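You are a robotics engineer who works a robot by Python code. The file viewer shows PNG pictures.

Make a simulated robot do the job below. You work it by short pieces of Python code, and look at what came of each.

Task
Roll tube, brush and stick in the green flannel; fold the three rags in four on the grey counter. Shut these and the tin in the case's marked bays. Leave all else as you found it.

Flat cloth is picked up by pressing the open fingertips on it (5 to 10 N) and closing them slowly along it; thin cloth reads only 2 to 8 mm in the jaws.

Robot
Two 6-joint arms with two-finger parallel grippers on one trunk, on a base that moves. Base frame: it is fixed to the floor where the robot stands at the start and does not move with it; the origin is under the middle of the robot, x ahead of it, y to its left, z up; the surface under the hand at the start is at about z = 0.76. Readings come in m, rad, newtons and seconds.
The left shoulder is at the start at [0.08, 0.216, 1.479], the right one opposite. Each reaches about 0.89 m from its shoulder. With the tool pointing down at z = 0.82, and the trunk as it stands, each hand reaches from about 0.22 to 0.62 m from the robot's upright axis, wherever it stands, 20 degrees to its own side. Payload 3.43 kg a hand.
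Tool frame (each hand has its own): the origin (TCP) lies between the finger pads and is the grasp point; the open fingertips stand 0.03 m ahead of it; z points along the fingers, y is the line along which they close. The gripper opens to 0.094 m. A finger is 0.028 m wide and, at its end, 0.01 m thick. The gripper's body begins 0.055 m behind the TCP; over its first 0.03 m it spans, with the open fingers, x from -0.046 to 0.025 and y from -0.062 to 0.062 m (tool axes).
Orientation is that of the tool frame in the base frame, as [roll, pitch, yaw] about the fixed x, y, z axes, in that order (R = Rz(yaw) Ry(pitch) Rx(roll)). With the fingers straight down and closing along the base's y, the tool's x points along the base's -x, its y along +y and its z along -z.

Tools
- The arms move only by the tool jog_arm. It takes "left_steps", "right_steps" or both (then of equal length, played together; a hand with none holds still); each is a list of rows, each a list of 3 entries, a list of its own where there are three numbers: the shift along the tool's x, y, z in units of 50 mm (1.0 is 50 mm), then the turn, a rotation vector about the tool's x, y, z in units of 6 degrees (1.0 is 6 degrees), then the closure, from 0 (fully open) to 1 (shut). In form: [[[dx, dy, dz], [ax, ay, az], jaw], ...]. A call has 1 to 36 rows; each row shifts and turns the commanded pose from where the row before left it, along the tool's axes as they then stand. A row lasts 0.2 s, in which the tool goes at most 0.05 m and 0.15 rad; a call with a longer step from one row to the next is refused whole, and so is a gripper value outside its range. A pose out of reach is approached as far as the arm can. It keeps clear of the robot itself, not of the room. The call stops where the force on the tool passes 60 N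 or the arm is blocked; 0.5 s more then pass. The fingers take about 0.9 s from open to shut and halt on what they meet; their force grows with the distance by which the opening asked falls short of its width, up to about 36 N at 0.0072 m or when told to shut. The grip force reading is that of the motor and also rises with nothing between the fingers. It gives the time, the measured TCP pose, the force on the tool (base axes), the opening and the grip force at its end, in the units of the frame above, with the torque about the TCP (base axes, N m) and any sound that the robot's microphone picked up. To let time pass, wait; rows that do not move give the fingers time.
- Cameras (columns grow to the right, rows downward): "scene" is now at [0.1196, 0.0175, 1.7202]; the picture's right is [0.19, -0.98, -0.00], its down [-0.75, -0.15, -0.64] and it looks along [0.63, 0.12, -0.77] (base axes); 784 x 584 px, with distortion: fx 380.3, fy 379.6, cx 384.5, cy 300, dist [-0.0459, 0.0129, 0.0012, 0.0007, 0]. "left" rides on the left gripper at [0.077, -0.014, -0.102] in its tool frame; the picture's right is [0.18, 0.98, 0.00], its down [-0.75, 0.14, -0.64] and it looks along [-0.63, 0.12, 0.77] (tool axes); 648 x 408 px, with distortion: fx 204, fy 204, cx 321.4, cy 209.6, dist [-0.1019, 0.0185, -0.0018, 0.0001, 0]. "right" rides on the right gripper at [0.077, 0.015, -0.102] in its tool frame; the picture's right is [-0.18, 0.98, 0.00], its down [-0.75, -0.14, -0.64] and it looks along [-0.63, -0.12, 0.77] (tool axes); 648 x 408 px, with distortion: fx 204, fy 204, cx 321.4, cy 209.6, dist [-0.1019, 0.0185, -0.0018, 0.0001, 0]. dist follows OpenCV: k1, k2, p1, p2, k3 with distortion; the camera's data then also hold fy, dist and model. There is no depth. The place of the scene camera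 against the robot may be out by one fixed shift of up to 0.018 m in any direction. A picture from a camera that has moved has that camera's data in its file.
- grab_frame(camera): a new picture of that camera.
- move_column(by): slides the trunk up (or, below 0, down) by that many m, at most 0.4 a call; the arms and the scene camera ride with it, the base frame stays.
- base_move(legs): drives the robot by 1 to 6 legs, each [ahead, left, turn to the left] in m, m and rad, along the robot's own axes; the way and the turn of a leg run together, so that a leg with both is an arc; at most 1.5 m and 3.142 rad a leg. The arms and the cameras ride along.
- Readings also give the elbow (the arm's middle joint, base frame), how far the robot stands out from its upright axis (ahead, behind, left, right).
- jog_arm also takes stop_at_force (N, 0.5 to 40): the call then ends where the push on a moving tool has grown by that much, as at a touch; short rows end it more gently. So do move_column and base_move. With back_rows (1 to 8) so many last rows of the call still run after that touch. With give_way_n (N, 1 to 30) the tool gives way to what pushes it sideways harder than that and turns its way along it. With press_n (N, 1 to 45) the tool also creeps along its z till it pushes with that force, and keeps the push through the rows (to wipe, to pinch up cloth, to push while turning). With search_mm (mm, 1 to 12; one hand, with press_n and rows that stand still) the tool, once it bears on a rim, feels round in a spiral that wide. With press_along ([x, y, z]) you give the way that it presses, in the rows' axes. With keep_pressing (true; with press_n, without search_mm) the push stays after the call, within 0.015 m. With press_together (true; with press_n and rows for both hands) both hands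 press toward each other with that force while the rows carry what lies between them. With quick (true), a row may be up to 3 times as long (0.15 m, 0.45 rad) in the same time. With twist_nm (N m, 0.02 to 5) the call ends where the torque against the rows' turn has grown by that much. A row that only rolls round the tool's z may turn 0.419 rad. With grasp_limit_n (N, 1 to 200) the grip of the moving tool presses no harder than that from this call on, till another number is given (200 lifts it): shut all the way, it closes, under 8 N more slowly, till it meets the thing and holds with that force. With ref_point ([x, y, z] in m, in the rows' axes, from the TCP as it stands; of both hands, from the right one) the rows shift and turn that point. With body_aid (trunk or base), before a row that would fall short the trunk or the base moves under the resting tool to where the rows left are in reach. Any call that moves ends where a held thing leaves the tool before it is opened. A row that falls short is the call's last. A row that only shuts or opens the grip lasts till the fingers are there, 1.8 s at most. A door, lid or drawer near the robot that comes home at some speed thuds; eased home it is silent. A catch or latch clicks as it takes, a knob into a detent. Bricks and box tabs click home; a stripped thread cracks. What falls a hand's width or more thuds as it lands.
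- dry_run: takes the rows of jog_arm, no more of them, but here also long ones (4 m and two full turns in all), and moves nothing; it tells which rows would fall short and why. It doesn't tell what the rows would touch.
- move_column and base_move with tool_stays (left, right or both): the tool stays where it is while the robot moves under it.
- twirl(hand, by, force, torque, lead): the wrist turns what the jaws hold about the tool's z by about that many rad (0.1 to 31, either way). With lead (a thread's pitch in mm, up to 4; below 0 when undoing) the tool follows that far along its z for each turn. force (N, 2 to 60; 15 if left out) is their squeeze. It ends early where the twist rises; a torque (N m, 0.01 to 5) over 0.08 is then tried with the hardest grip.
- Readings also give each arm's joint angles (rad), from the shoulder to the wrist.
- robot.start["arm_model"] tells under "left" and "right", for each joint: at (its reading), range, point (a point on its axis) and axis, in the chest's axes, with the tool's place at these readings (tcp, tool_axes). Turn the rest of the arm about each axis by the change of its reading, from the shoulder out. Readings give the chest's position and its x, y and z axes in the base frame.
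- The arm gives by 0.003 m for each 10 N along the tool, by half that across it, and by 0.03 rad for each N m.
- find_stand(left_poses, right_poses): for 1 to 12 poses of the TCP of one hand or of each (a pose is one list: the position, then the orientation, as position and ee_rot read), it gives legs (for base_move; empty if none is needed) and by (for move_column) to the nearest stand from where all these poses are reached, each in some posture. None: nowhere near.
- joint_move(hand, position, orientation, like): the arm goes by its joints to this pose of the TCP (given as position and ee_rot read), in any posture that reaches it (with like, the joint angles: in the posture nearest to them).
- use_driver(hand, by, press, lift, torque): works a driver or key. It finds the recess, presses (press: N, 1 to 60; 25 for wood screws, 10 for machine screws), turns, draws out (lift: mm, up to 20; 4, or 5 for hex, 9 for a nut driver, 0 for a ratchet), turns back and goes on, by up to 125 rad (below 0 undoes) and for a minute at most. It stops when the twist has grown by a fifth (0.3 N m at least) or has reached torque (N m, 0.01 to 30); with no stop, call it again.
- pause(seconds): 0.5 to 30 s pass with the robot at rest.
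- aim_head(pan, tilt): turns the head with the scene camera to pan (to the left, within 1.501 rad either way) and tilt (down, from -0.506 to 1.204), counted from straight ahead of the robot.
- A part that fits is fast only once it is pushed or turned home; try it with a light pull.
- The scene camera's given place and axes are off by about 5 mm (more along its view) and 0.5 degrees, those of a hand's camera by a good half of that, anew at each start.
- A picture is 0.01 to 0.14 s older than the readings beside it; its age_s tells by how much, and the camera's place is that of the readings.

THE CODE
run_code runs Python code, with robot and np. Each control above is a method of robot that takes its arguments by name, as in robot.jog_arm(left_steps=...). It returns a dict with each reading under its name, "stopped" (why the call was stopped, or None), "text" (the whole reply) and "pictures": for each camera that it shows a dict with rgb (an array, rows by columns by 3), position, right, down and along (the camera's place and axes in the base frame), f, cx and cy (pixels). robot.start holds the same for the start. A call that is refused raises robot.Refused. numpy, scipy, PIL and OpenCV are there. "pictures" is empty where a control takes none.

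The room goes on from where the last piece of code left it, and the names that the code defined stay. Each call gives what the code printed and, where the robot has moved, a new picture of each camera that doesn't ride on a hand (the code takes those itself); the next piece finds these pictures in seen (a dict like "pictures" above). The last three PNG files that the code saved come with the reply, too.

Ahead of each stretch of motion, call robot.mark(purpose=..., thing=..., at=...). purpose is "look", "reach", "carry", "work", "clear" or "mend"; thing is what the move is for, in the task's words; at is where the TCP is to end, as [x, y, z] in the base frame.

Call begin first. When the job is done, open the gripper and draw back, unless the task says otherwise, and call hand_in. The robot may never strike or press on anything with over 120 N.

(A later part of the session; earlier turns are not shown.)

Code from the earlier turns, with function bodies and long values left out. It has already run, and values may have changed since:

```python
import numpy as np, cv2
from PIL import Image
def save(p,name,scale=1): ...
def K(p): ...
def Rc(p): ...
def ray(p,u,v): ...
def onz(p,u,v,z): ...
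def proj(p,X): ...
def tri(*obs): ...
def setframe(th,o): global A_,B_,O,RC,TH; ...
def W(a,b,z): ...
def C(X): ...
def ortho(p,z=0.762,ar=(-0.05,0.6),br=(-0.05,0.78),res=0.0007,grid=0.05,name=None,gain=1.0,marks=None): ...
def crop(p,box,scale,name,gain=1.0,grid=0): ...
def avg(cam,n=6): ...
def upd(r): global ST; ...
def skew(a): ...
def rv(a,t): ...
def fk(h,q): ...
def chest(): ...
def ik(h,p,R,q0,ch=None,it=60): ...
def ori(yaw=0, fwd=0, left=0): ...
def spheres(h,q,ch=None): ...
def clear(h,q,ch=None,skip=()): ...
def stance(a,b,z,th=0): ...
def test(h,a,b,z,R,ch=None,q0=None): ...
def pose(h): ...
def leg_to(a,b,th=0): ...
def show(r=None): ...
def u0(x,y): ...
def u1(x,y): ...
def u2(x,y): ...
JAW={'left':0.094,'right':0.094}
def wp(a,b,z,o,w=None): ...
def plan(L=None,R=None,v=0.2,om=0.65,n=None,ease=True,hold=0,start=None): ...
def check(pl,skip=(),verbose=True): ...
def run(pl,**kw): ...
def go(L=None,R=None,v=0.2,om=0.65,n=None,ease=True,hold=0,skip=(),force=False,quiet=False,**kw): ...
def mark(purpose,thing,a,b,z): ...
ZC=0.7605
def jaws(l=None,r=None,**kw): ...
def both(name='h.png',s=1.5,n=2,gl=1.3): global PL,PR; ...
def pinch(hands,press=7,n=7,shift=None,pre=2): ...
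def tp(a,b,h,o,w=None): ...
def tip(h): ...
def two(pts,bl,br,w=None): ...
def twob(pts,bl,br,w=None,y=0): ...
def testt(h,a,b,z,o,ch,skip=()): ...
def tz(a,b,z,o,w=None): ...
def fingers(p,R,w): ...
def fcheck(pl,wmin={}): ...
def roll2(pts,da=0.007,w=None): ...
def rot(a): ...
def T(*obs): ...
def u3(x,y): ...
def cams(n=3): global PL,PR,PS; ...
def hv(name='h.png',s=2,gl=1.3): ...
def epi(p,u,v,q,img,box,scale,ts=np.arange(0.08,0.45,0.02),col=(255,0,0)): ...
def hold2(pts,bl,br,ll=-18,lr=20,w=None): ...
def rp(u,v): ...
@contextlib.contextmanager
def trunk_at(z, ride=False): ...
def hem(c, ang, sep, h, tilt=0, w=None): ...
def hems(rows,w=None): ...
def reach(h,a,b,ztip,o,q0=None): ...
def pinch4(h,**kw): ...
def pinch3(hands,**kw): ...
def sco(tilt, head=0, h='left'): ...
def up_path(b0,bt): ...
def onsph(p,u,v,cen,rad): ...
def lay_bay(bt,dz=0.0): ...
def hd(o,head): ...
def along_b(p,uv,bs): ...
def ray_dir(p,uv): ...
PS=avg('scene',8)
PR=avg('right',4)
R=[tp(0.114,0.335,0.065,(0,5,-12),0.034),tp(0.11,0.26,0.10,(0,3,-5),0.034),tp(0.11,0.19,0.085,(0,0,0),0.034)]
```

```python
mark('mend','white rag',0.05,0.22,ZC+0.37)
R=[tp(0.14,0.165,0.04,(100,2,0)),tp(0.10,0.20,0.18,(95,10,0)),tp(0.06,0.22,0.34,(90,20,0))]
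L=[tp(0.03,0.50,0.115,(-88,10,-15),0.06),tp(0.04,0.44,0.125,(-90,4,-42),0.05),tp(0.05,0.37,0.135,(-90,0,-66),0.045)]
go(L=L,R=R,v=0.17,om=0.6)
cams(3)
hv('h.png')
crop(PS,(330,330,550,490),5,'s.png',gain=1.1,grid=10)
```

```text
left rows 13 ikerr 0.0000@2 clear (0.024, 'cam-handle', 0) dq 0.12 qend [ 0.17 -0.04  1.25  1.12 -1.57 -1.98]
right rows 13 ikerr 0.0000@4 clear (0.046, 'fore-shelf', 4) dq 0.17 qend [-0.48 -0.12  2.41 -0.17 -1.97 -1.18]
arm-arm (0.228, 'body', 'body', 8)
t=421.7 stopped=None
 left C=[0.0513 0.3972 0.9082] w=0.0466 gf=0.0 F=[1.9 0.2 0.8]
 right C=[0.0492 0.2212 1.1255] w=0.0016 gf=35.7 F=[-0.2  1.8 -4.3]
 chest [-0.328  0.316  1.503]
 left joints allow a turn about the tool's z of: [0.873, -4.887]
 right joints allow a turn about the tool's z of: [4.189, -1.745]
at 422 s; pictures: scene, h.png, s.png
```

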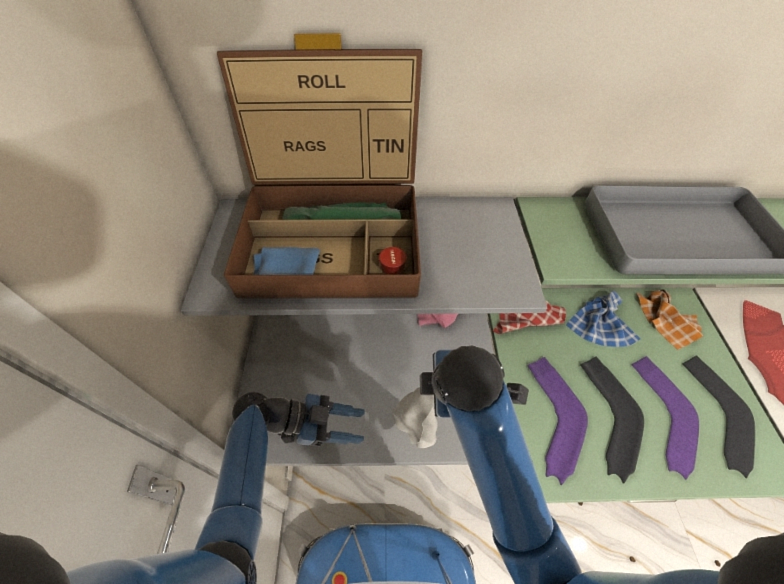

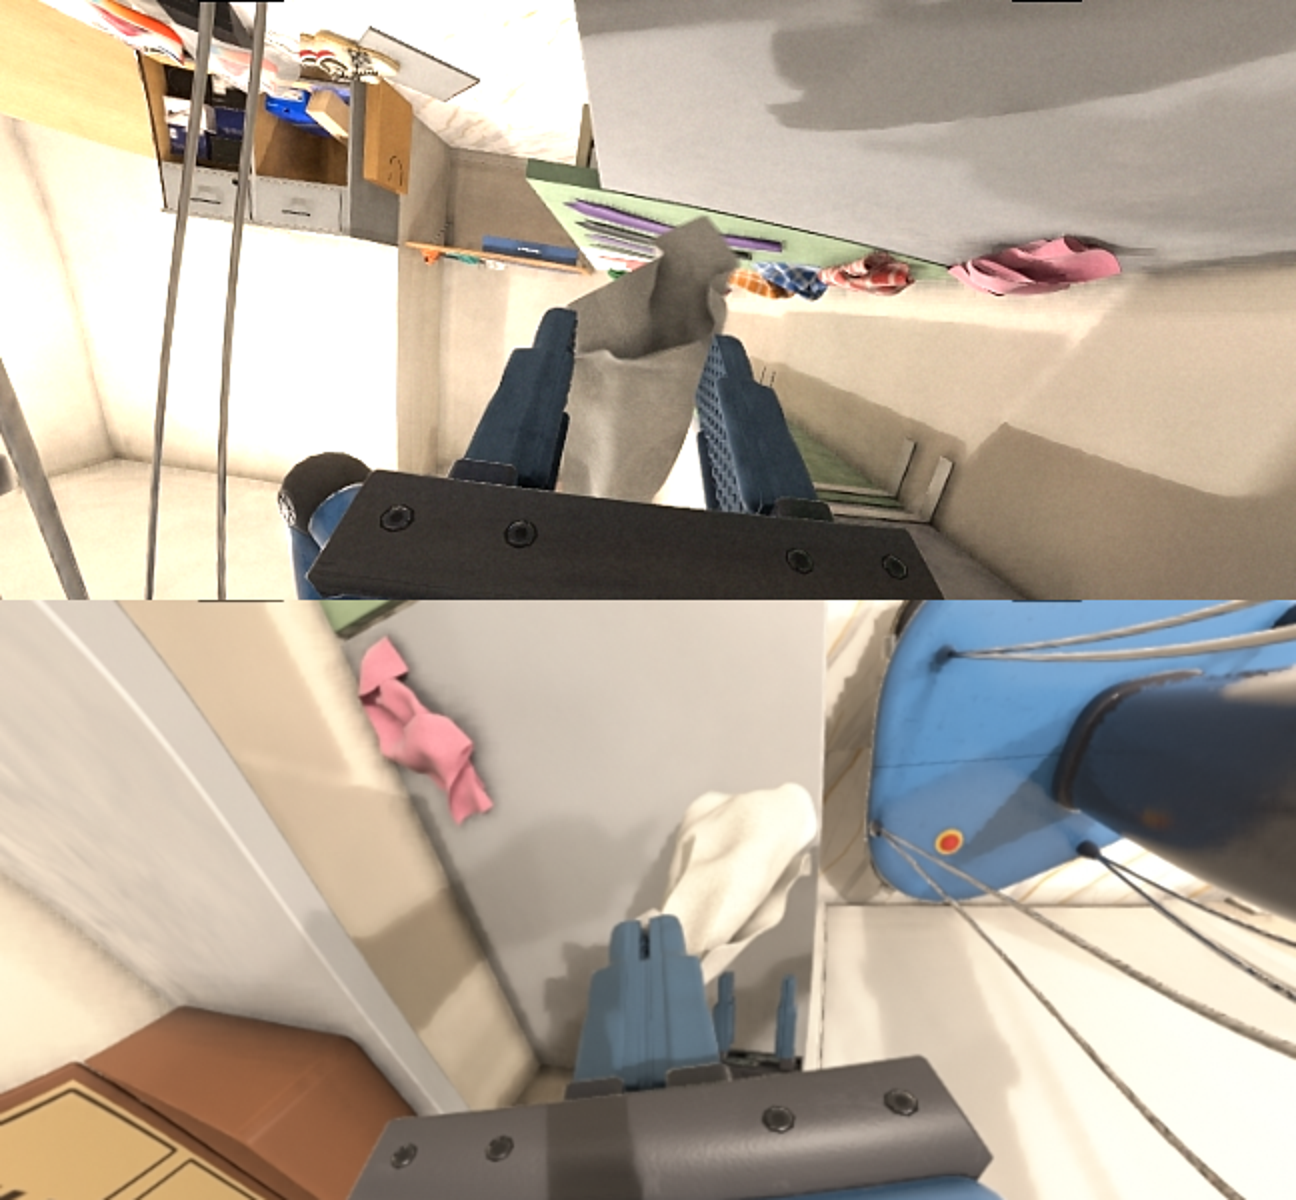

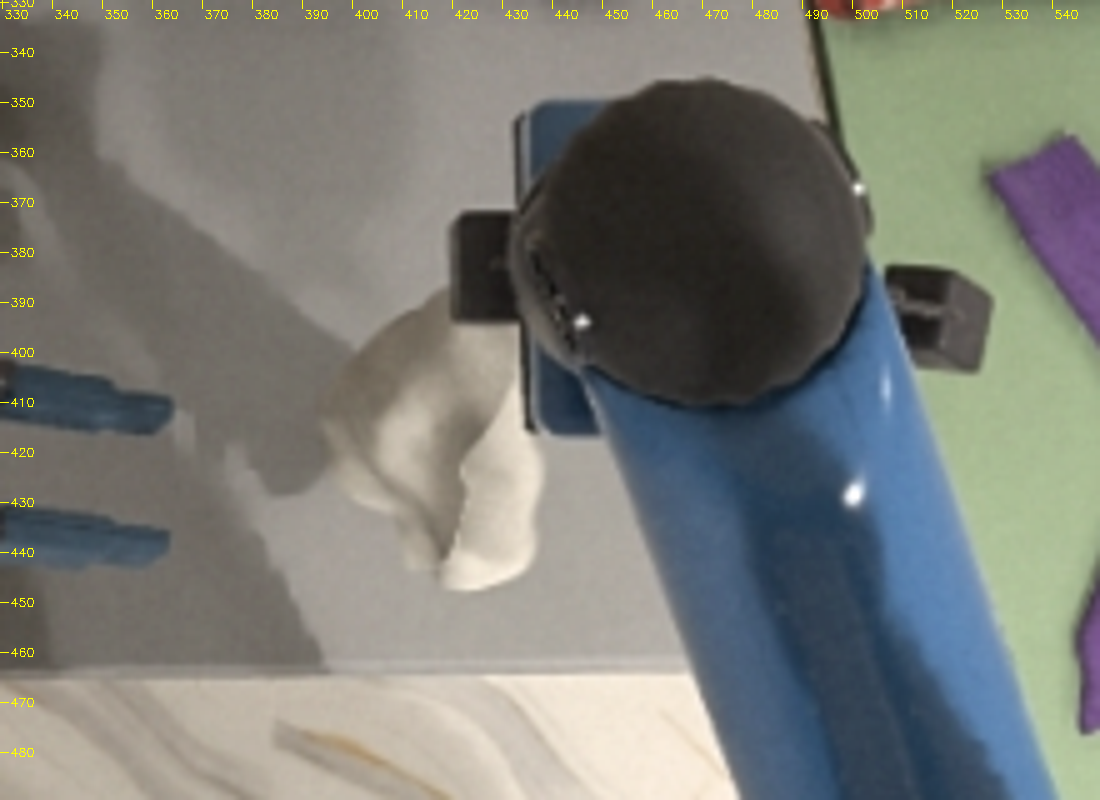

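```python
PS=avg('scene',8);PL=avg('left',5);PR=avg('right',4)
crop(PL,(260,95,390,265),6,'l.png',gain=1.7,grid=10)
crop(PR,(305,75,425,215),7,'z.png',gain=0.8,grid=10)
crop(PS,(380,375,450,460),11,'s.png',gain=1.1,grid=10)
```

```text
at 425 s; pictures: l.png, z.png, s.png
```

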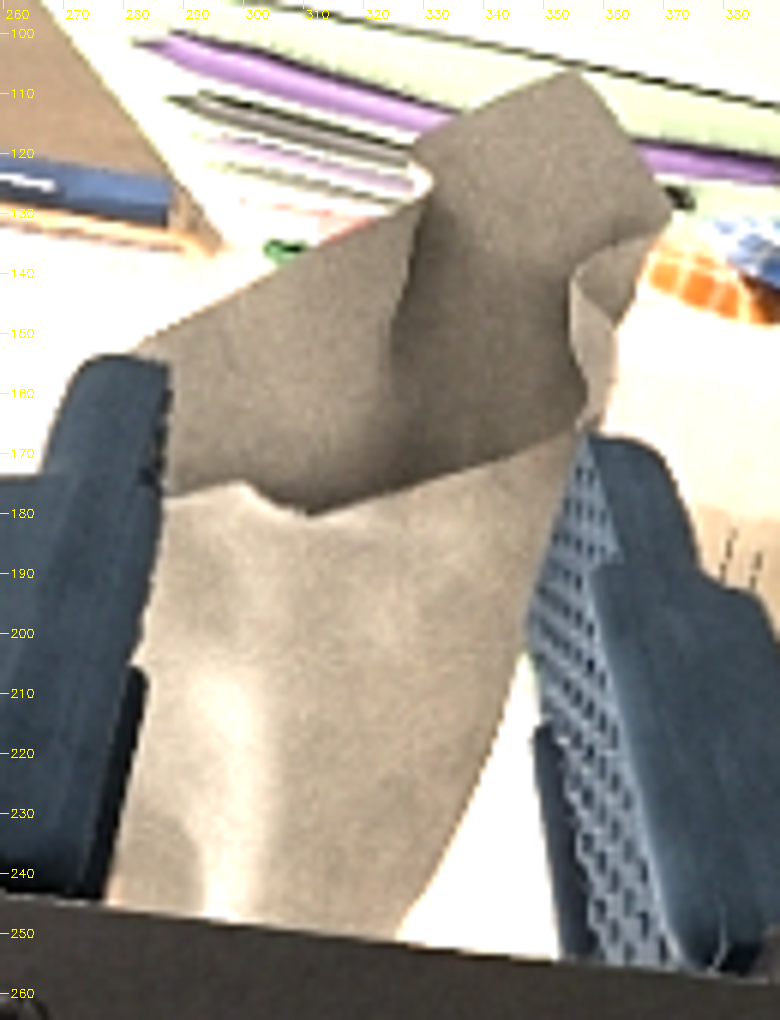

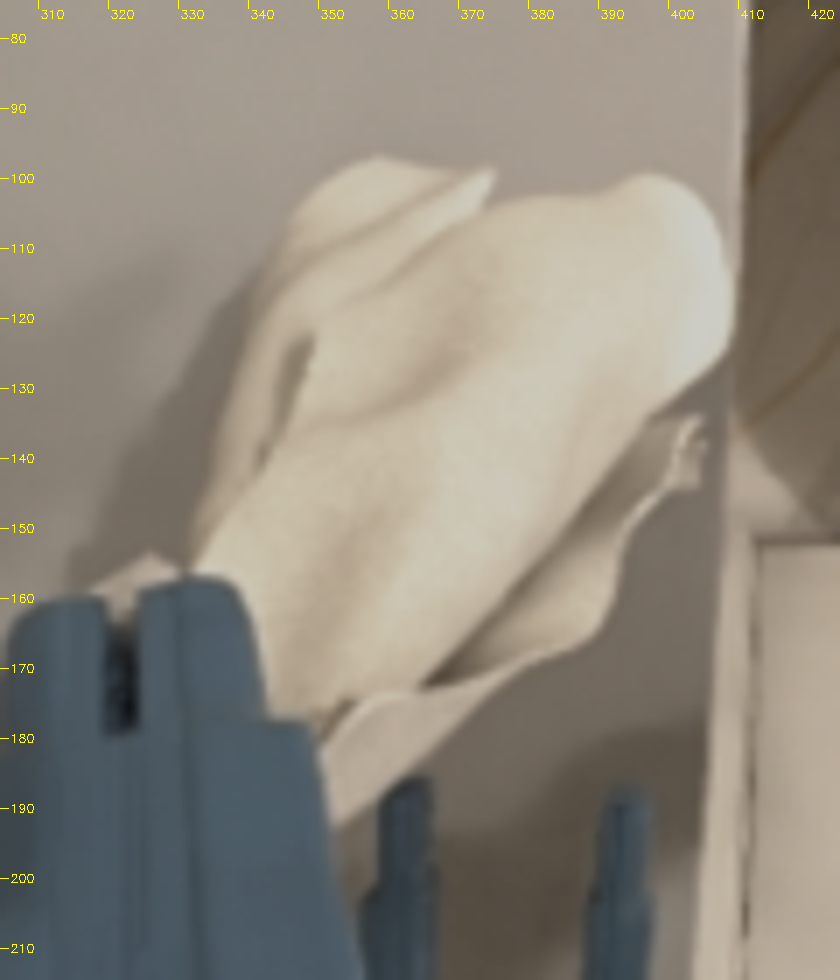

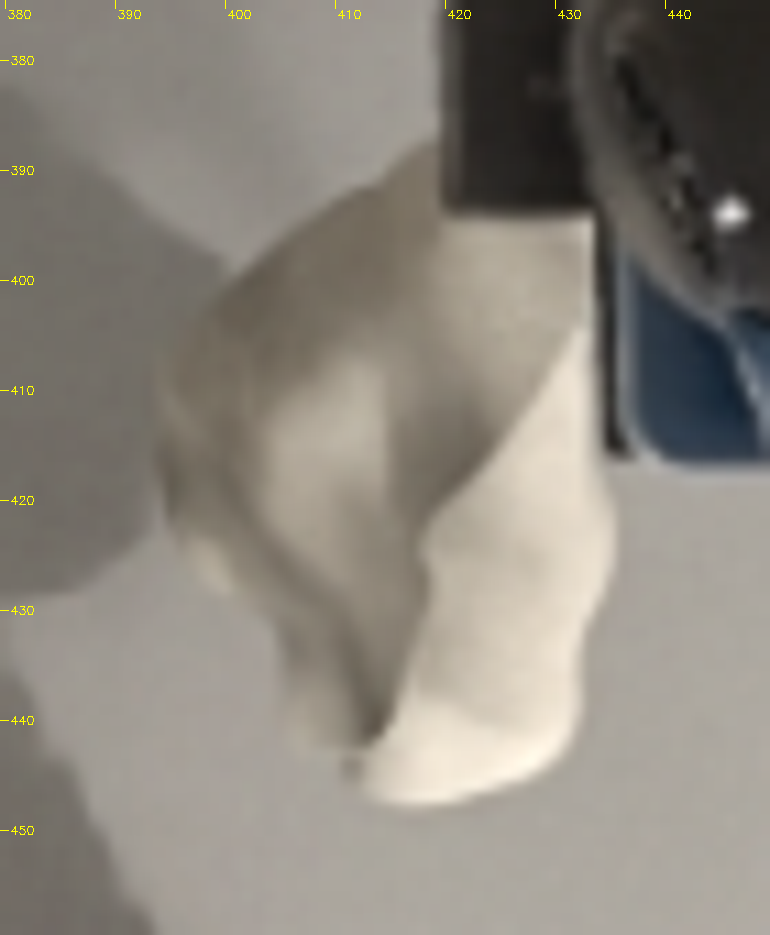

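```python
print('tipR',tip('right'))
print('c1 a',T((PR,404,144),(PS,406,441)))
print('c1 b',T((PR,404,134),(PS,410,442)))
print('c1 c',T((PR,404,140),(PS,407,440),(PL,284,177)))
print('bulge',T((PR,389,166),(PS,399,428)))
print('c2',T((PR,408,124),(PS,411,445)))
print('c2 L',T((PL,280,153),(PS,411,445)))
def epi(p,uv,q,ts=np.arange(0.04,0.30,0.02)):
    o,d=ray(p,*uv)
    for h in ts:
        X=o+d*(ZC+h-o[2])/d[2]
        print(round(h,3),(C(X)-[0,0,ZC]).round(3),[proj(x,X)[0].round(0) for x in q])
epi(PR,(404,141),[PS,PL],np.arange(0.08,0.2,0.02))
print()
epi(PS,(411,444.5),[PR,PL],np.arange(0.08,0.2,0.02))
print()
epi(PS,(406,441),[PR,PL],np.arange(0.08,0.2,0.02))
```

```text
tipR [0.0594 0.2211 0.3368]
c1 a (array([0.006, 0.272, 0.164]), [0.0003, 0.0003])
c1 b (array([0.008, 0.263, 0.151]), [0.0006, 0.0006])
c1 c (array([0.011, 0.269, 0.155]), [0.0045, 0.0002, 0.0044])
bulge (array([0.023, 0.287, 0.199]), [0.0001, 0.0001])
c2 (array([0.005, 0.258, 0.128]), [0.0032, 0.0032])
c2 L (array([0.007, 0.26 , 0.128]), [0.0008, 0.0008])
0.08 [0.008 0.303 0.08 ] [array([391., 451.]), array([282., 105.])]
0.1 [0.007 0.294 0.1  ] [array([395., 449.]), array([280., 127.])]
0.12 [0.007 0.286 0.12 ] [array([399., 446.]), array([279., 146.])]
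0.14 [0.007 0.277 0.14 ] [array([403., 444.]), array([277., 164.])]
0.16 [0.006 0.269 0.16 ] [array([407., 442.]), array([276., 180.])]
0.18 [0.006 0.26  0.18 ] [array([412., 439.]), array([275., 194.])]

0.08 [0.021 0.256 0.08 ] [array([397., 115.]), array([298., 115.])]
0.1 [0.016 0.258 0.1  ] [array([399., 120.]), array([291., 131.])]
0.12 [0.011 0.259 0.12 ] [array([402., 124.]), array([285., 147.])]
0.14 [0.006 0.26  0.14 ] [array([405., 130.]), array([278., 163.])]
0.16 [0.001 0.262 0.16 ] [array([409., 136.]), array([272., 178.])]
0.18 [-0.005  0.263  0.18 ] [array([412., 143.]), array([267., 193.])]

0.08 [0.029 0.267 0.08 ] [array([392., 122.]), array([304., 115.])]
0.1 [0.024 0.269 0.1  ] [array([394., 126.]), array([297., 132.])]
0.12 [0.019 0.27  0.12 ] [array([397., 131.]), array([290., 148.])]
0.14 [0.013 0.271 0.14 ] [array([400., 137.]), array([283., 164.])]
0.16 [0.008 0.272 0.16 ] [array([403., 143.]), array([277., 180.])]
0.18 [0.002 0.273 0.18 ] [array([406., 150.]), array([271., 196.])]
at 425 s; pictures: none, as the robot has not moved
```

```python
R=[tp(0.045,0.222,0.335,(40,20,0)),tp(0.03,0.225,0.33,(-10,20,0))]
go(R=R,v=0.15,om=0.7,hold=1)
cams(4)
crop(PL,(250,85,400,265),5,'l.png',gain=1.7,grid=10)
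crop(PR,(250,40,420,215),5,'z.png',gain=0.8,grid=10)
crop(PS,(350,375,450,475),9,'s.png',gain=1.1,grid=10)
```

```text
right rows 15 ikerr 0.0001@12 clear (0.134, 'body-shelf', 0) dq 0.15 qend [-0.56 -0.21  2.45 -0.2  -1.94  0.64]
arm-arm (0.23, 'upper', 'cam', 14)
t=428.3 stopped=None
 left C=[0.0514 0.3973 0.9082] w=0.0466 gf=0.0 F=[2.1 0.3 1. ]
 right C=[0.0209 0.2244 1.118 ] w=0.0016 gf=35.7 F=[-3.   0.3 -2.8]
 chest [-0.328  0.316  1.503]
 right joints allow a turn about the tool's z of: [2.269, -3.491]
at 429 s; pictures: scene, l.png, z.png, s.png
```

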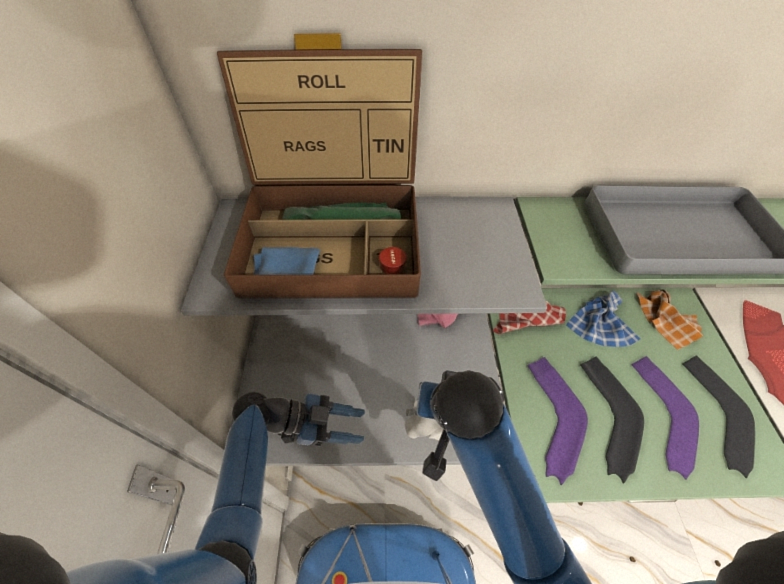

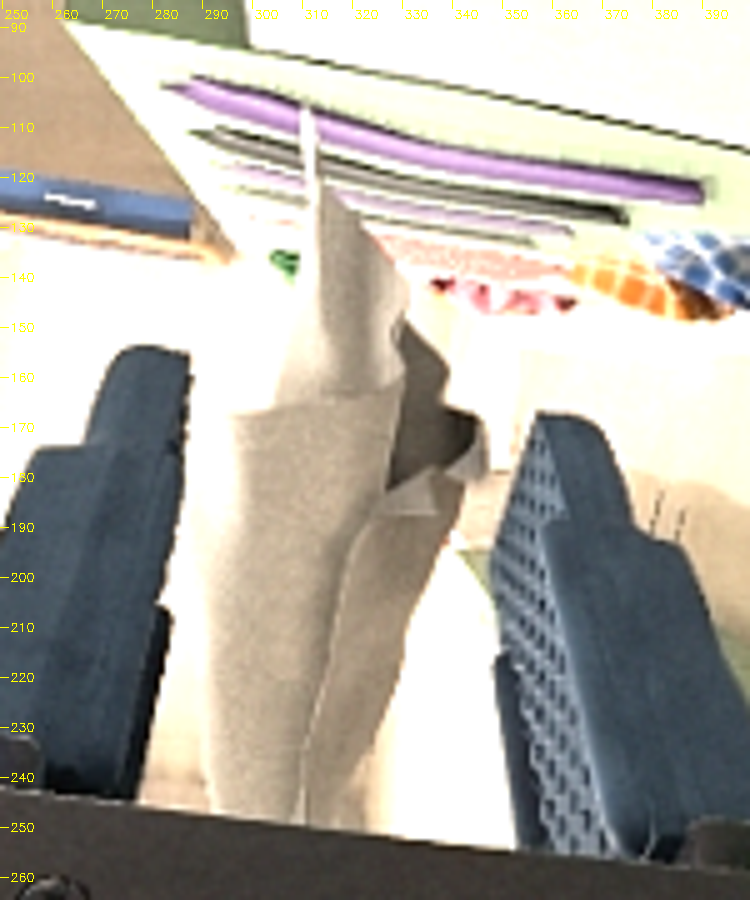

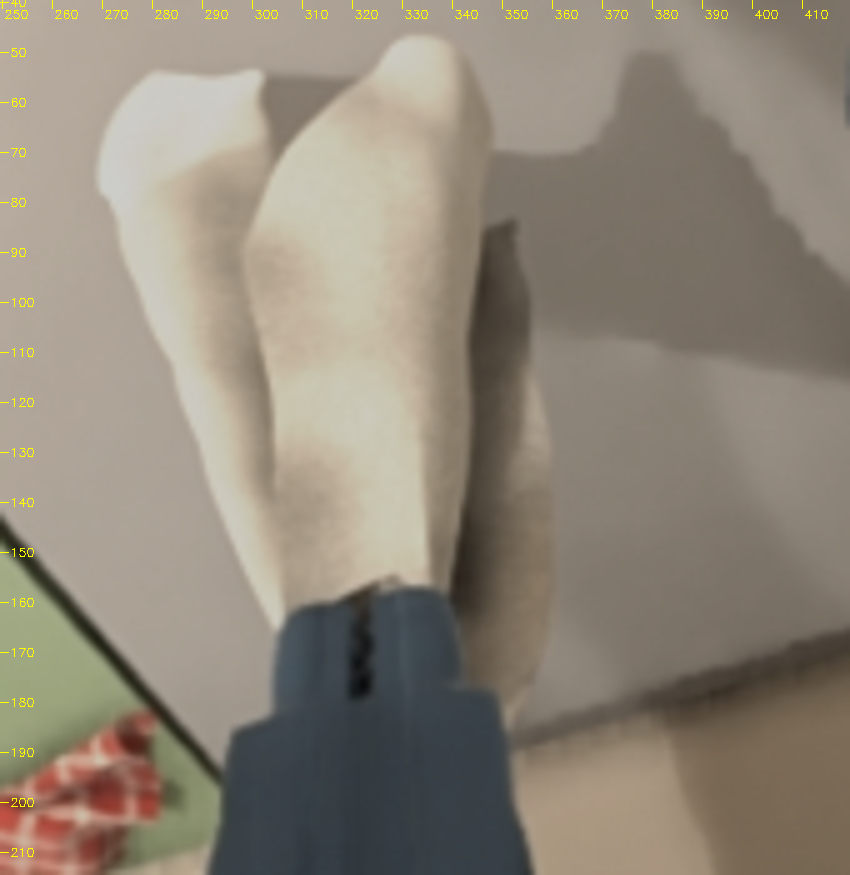

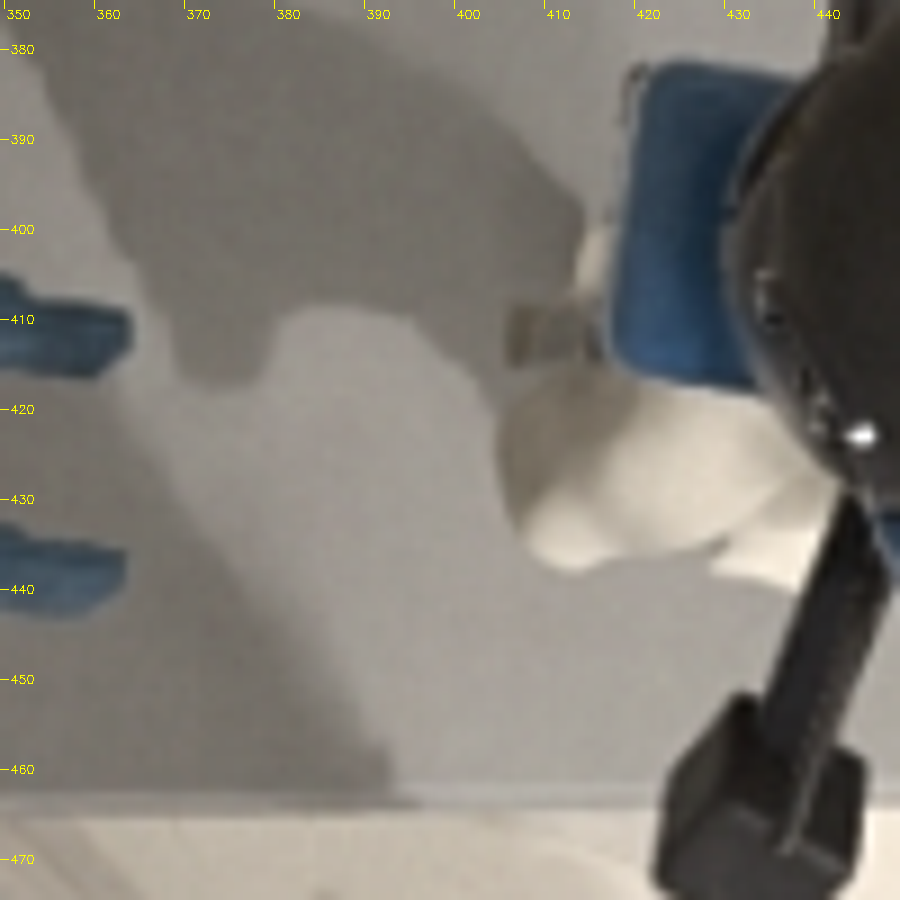

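```python
PL=avg('left',8)
crop(PL,(300,145,360,225),12,'l.png',gain=1.6,grid=10)
print('c1',T((PL,326,183),(PR,353,83),(PS,406,415)))
print('c1',T((PL,326,183),(PR,353,83)))
print('curl',T((PL,337,187),(PS,406,408.5)))
print('c2'); epi(PL,(330,161),[PS,PR],np.arange(0.125,0.15,0.004))
for uv in [(326,183),(319,197),(314,220),(310,245),(337,179),(345,180),(346,168)]:
    o,d=ray(PL,*uv); oc=C(o); dc=C(o+d)-oc
    for bb in (0.25,0.265,0.28):
        t=(bb-oc[1])/dc[1]; X=o+t*d; print(uv,(C(X)-[0,0,ZC]).round(3),proj(PR,X)[0].round(0),proj(PS,X)[0].round(0))
```

```text
c1 (array([0.067, 0.273, 0.155]), [0.0011, 0.0046, 0.0041])
c1 (array([0.069, 0.277, 0.155]), [0.002, 0.002])
curl (array([0.081, 0.27 , 0.157]), [0.0016, 0.0016])
c2
0.125 [0.061 0.331 0.125] [array([378., 421.]), array([385.,  51.])]
0.129 [0.074 0.222 0.129] [array([426., 415.]), array([314.,  90.])]
0.133 [0.087 0.114 0.133] [array([474., 409.]), array([255., 126.])]
0.137 [0.1   0.005 0.137] [array([521., 402.]), array([209., 156.])]
0.141 [ 0.113 -0.104  0.141] [array([566., 396.]), array([172., 180.])]
0.145 [ 0.126 -0.212  0.145] [array([611., 390.]), array([144., 200.])]
0.149 [ 0.139 -0.321  0.149] [array([655., 383.]), array([121., 216.])]
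(326, 183) [0.07  0.25  0.157] [334.  91.] [415. 412.]
(326, 183) [0.068 0.265 0.155] [344.  85.] [408. 414.]
(326, 183) [0.066 0.28  0.153] [354.  79.] [401. 415.]
(319, 197) [0.064 0.25  0.178] [335.  95.] [416. 412.]
(319, 197) [0.062 0.265 0.175] [346.  88.] [409. 413.]
(319, 197) [0.061 0.28  0.171] [356.  81.] [402. 414.]
(314, 220) [0.062 0.25  0.212] [339. 109.] [417. 407.]
(314, 220) [0.061 0.265 0.207] [350. 101.] [409. 409.]
(314, 220) [0.06  0.28  0.201] [362.  93.] [402. 410.]
(310, 245) [0.063 0.25  0.251] [346. 130.] [418. 400.]
(310, 245) [0.061 0.265 0.244] [358. 120.] [410. 402.]
(310, 245) [0.06  0.28  0.236] [369. 110.] [403. 404.]
(337, 179) [0.084 0.25  0.15 ] [336.  97.] [414. 408.]
(337, 179) [0.081 0.265 0.148] [345.  91.] [408. 409.]
(337, 179) [0.079 0.28  0.146] [355.  85.] [401. 410.]
(345, 180) [0.095 0.25  0.149] [338. 103.] [414. 403.]
(345, 180) [0.092 0.265 0.148] [347.  97.] [408. 404.]
(345, 180) [0.088 0.28  0.146] [356.  91.] [401. 406.]
(346, 168) [0.093 0.25  0.133] [336.  97.] [414. 406.]
(346, 168) [0.09  0.265 0.133] [345.  91.] [407. 408.]
(346, 168) [0.087 0.28  0.132] [354.  85.] [401. 409.]
at 430 s; pictures: l.png
```

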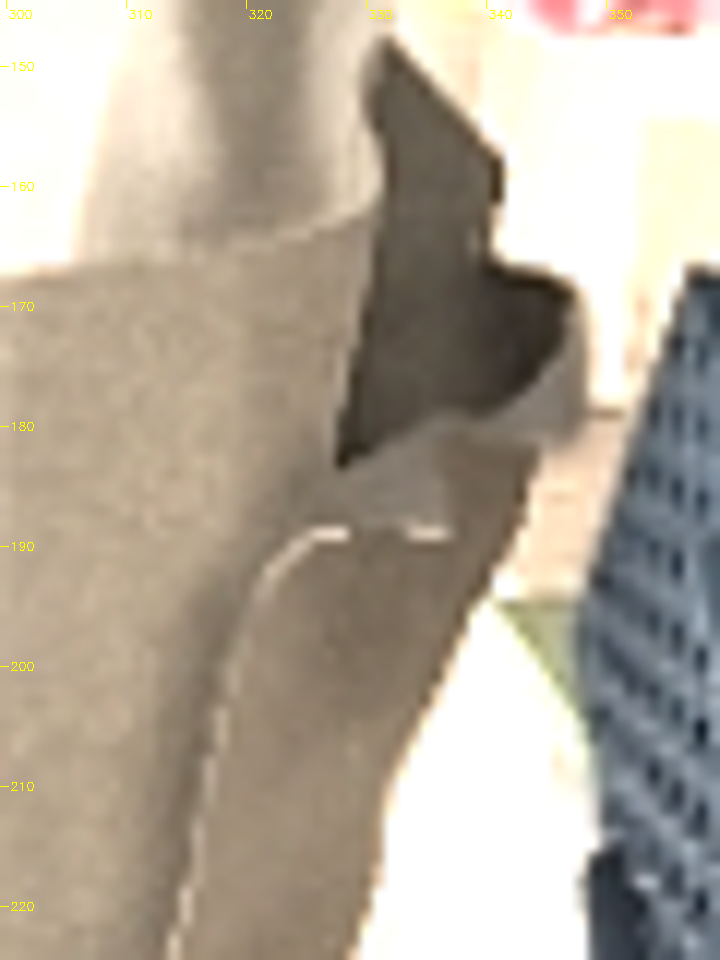

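```python
mark('reach','white rag',0.078,0.282,ZC+0.174)
go(L=[tp(0.074,0.31,0.172,(-90,0,-73),0.04),tp(0.078,0.254,0.166,(-90,0,-75),0.04)],v=0.1,hold=1)
cams(4)
crop(PL,(250,85,400,265),5,'l.png',gain=1.7,grid=10)
crop(PR,(270,30,440,205),5,'z.png',gain=0.9,grid=10)
crop(PS,(350,375,450,475),9,'s.png',gain=1.1,grid=10)
```

```text
left rows 9 ikerr 0.0000@0 clear (0.044, 'fore-handle', 0) dq 0.06 qend [-0.16  0.04  1.14  1.38 -1.33 -1.92]
arm-arm (0.185, 'body', 'body', 8)
t=431.7 stopped=None
 left C=[0.0784 0.2824 0.9338] w=0.0406 gf=0.1 F=[1.  1.2 3. ]
 right C=[0.021  0.2243 1.1181] w=0.0016 gf=36.2 F=[-3.   0.3 -2.8]
 chest [-0.327  0.316  1.503]
 left joints allow a turn about the tool's z of: [1.047, -4.887]
at 432 s; pictures: scene, l.png, z.png, s.png
```

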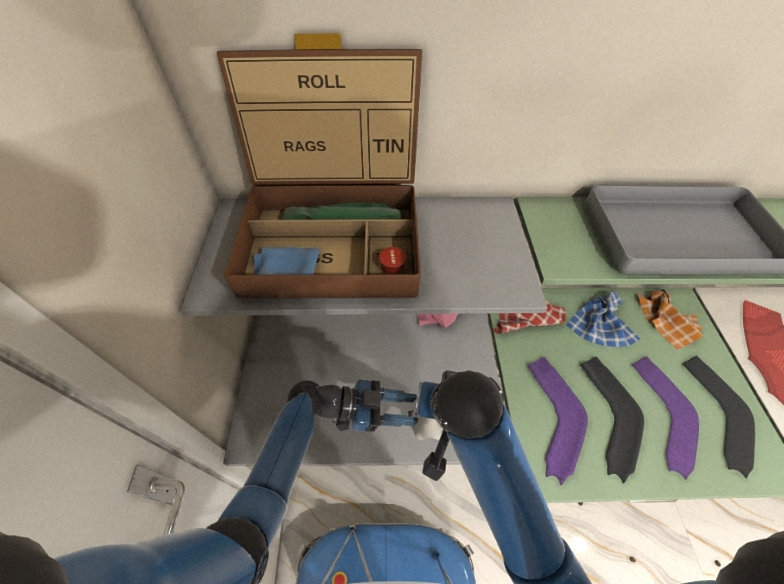

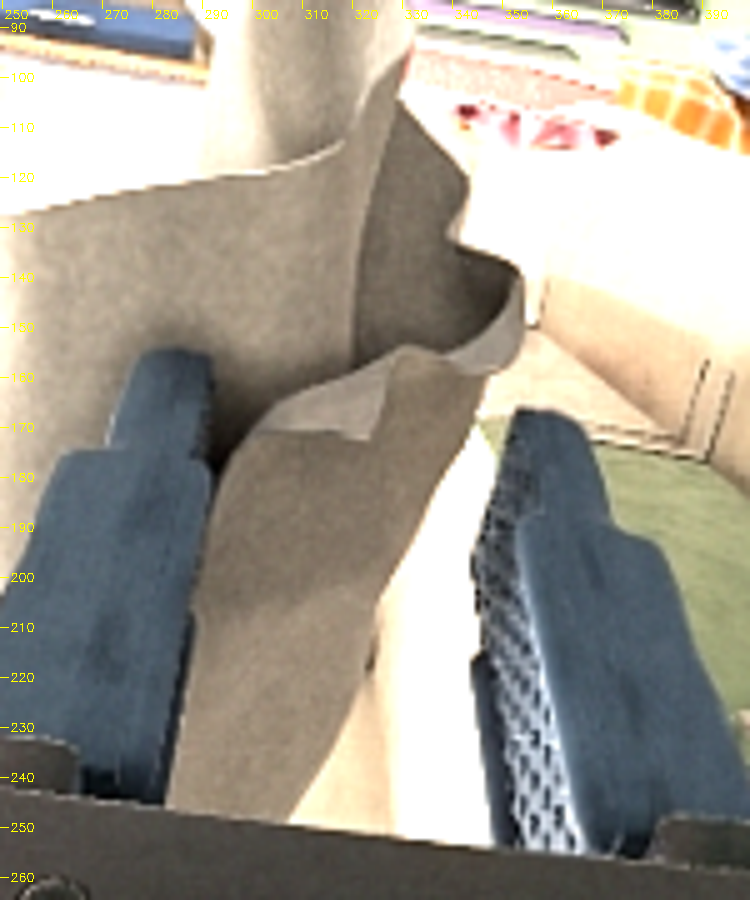

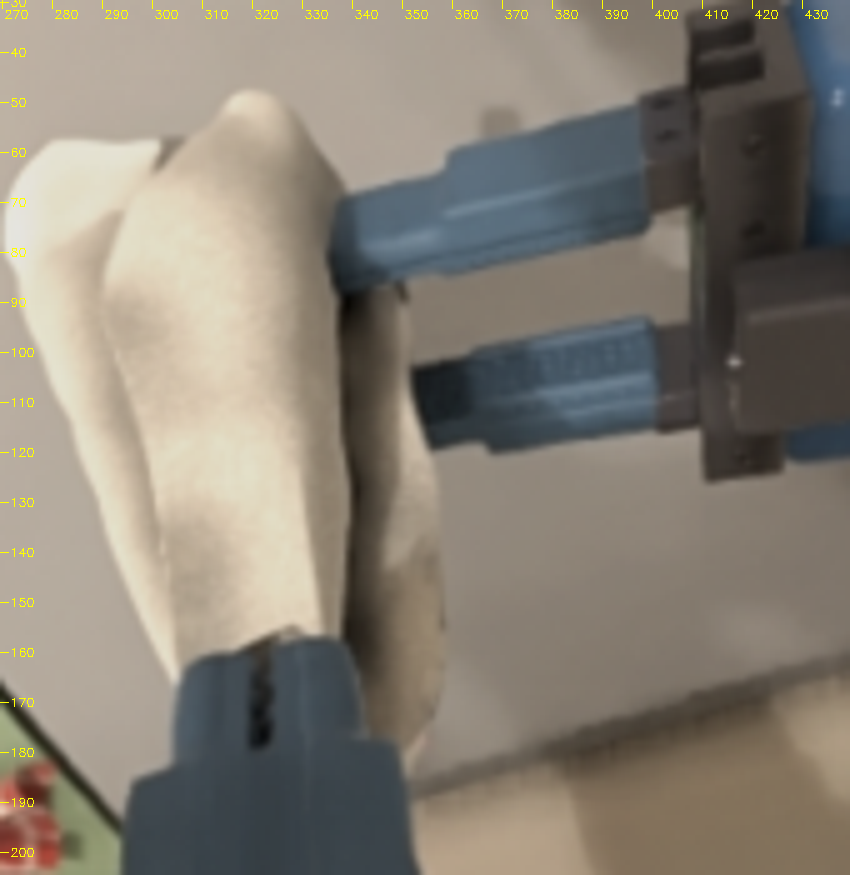

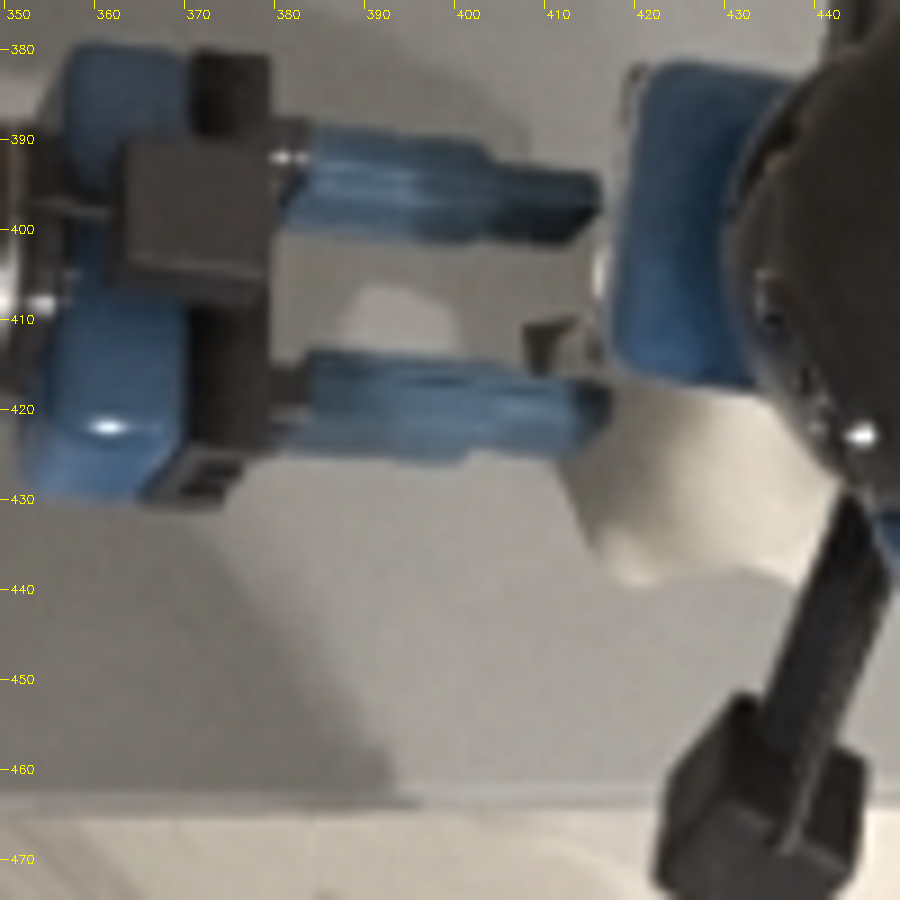

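```python
z=[0,0,0]
mark('work','white rag',0.064,0.282,ZC+0.174)
rows=[[[0,-0.005/0.05,0],z,1-0.028/0.094],[[0,-0.005/0.05,0.001/0.05],z,1-0.016/0.094],[[0,-0.005/0.05,0],z,1.0],[z,z,1.0]]
r=robot.jog_arm(left_steps=rows); upd(r); JAW['left']=0.0; show(r)
cams(3)
a=crop(PL,(250,85,400,265),5,None,gain=1.7,grid=10)
b=crop(PR,(270,30,440,210),5,None,gain=0.9,grid=10)
Image.fromarray(np.hstack([a,b])).save('z.png')
```

```text
t=433.2 stopped=None
 left C=[0.0631 0.282  0.934 ] w=0.0018 gf=35.6 F=[ 2.6 -0.9  0.8]
 right C=[0.0209 0.2244 1.1181] w=0.0016 gf=36.2 F=[-2.9  0.2 -2.7]
 chest [-0.327  0.316  1.503]
 left joints allow a turn about the tool's z of: [1.047, -4.887]
at 434 s; pictures: scene, z.png
```

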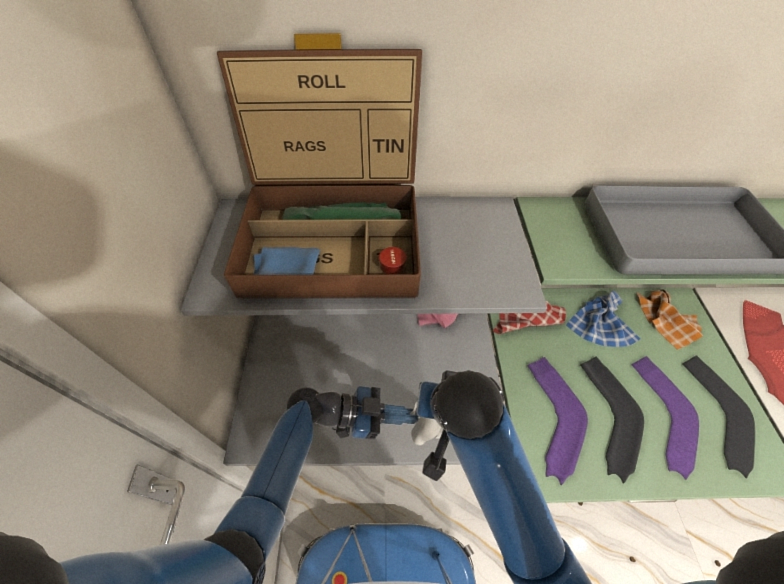

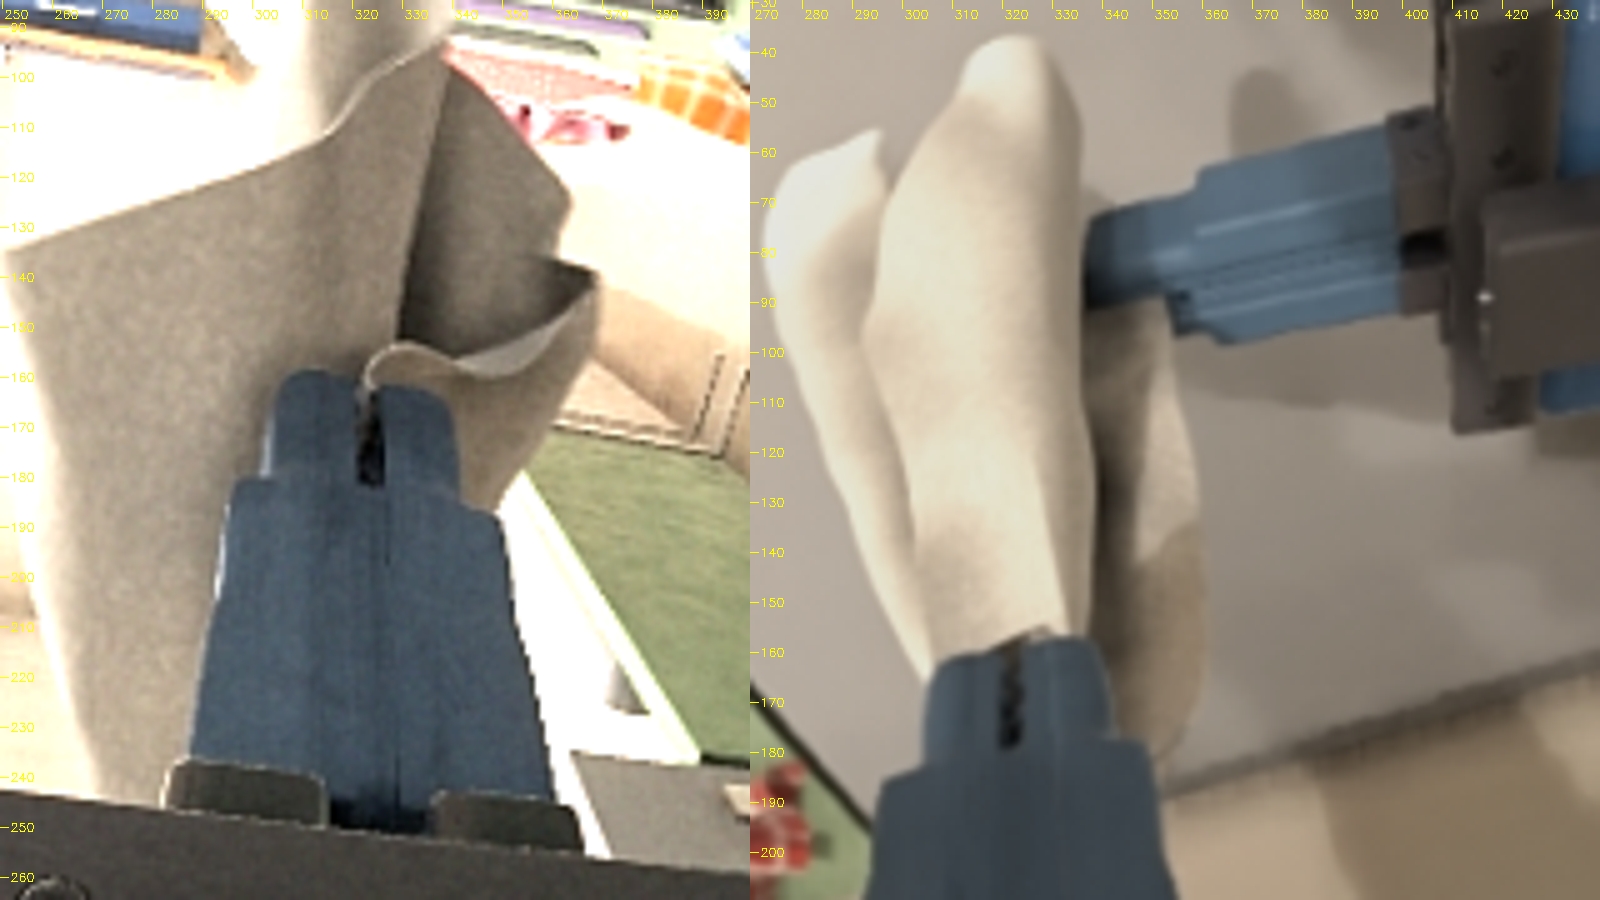

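```python
mark('work','white rag',0.042,0.42,ZC+0.30)
L=[tp(0.06,0.32,0.19,(-90,4,-55)),tp(0.055,0.39,0.23,(-90,9,-28)),tp(0.05,0.419,0.27,(-90,15,0))]
R=[tp(0.04,0.215,0.31,(20,19,0)),tp(0.048,0.213,0.285,(55,17,0)),tp(0.05,0.213,0.27,(90,15,0))]
go(L=L,R=R,v=0.15,om=0.65,hold=1)
cams(4)
hv('h.png')
crop(PS,(290,350,490,490),6,'s.png',gain=1.1,grid=10)
```

```text
left rows 16 ikerr 0.0000@2 clear (0.091, 'body-shelf', 6) dq 0.13 qend [-0.45 -0.2   2.26 -0.12 -1.82 -1.17]
right rows 16 ikerr 0.0001@14 clear (0.109, 'body-shelf', 12) dq 0.14 qend [-0.44 -0.2   2.26 -0.11 -1.82 -1.17]
arm-arm (0.11, 'body', 'body', 14)
t=437.1 stopped=None
 left C=[0.0416 0.4184 1.0599] w=0.0018 gf=35.9 F=[ 0.9  2.  -0.5]
 right C=[0.0417 0.214  1.0592] w=0.0016 gf=35.7 F=[-0.5  0.4 -2.3]
 chest [-0.328  0.316  1.503]
 left joints allow a turn about the tool's z of: [1.745, -4.014]
 right joints allow a turn about the tool's z of: [4.014, -1.745]
at 438 s; pictures: scene, h.png, s.png
```

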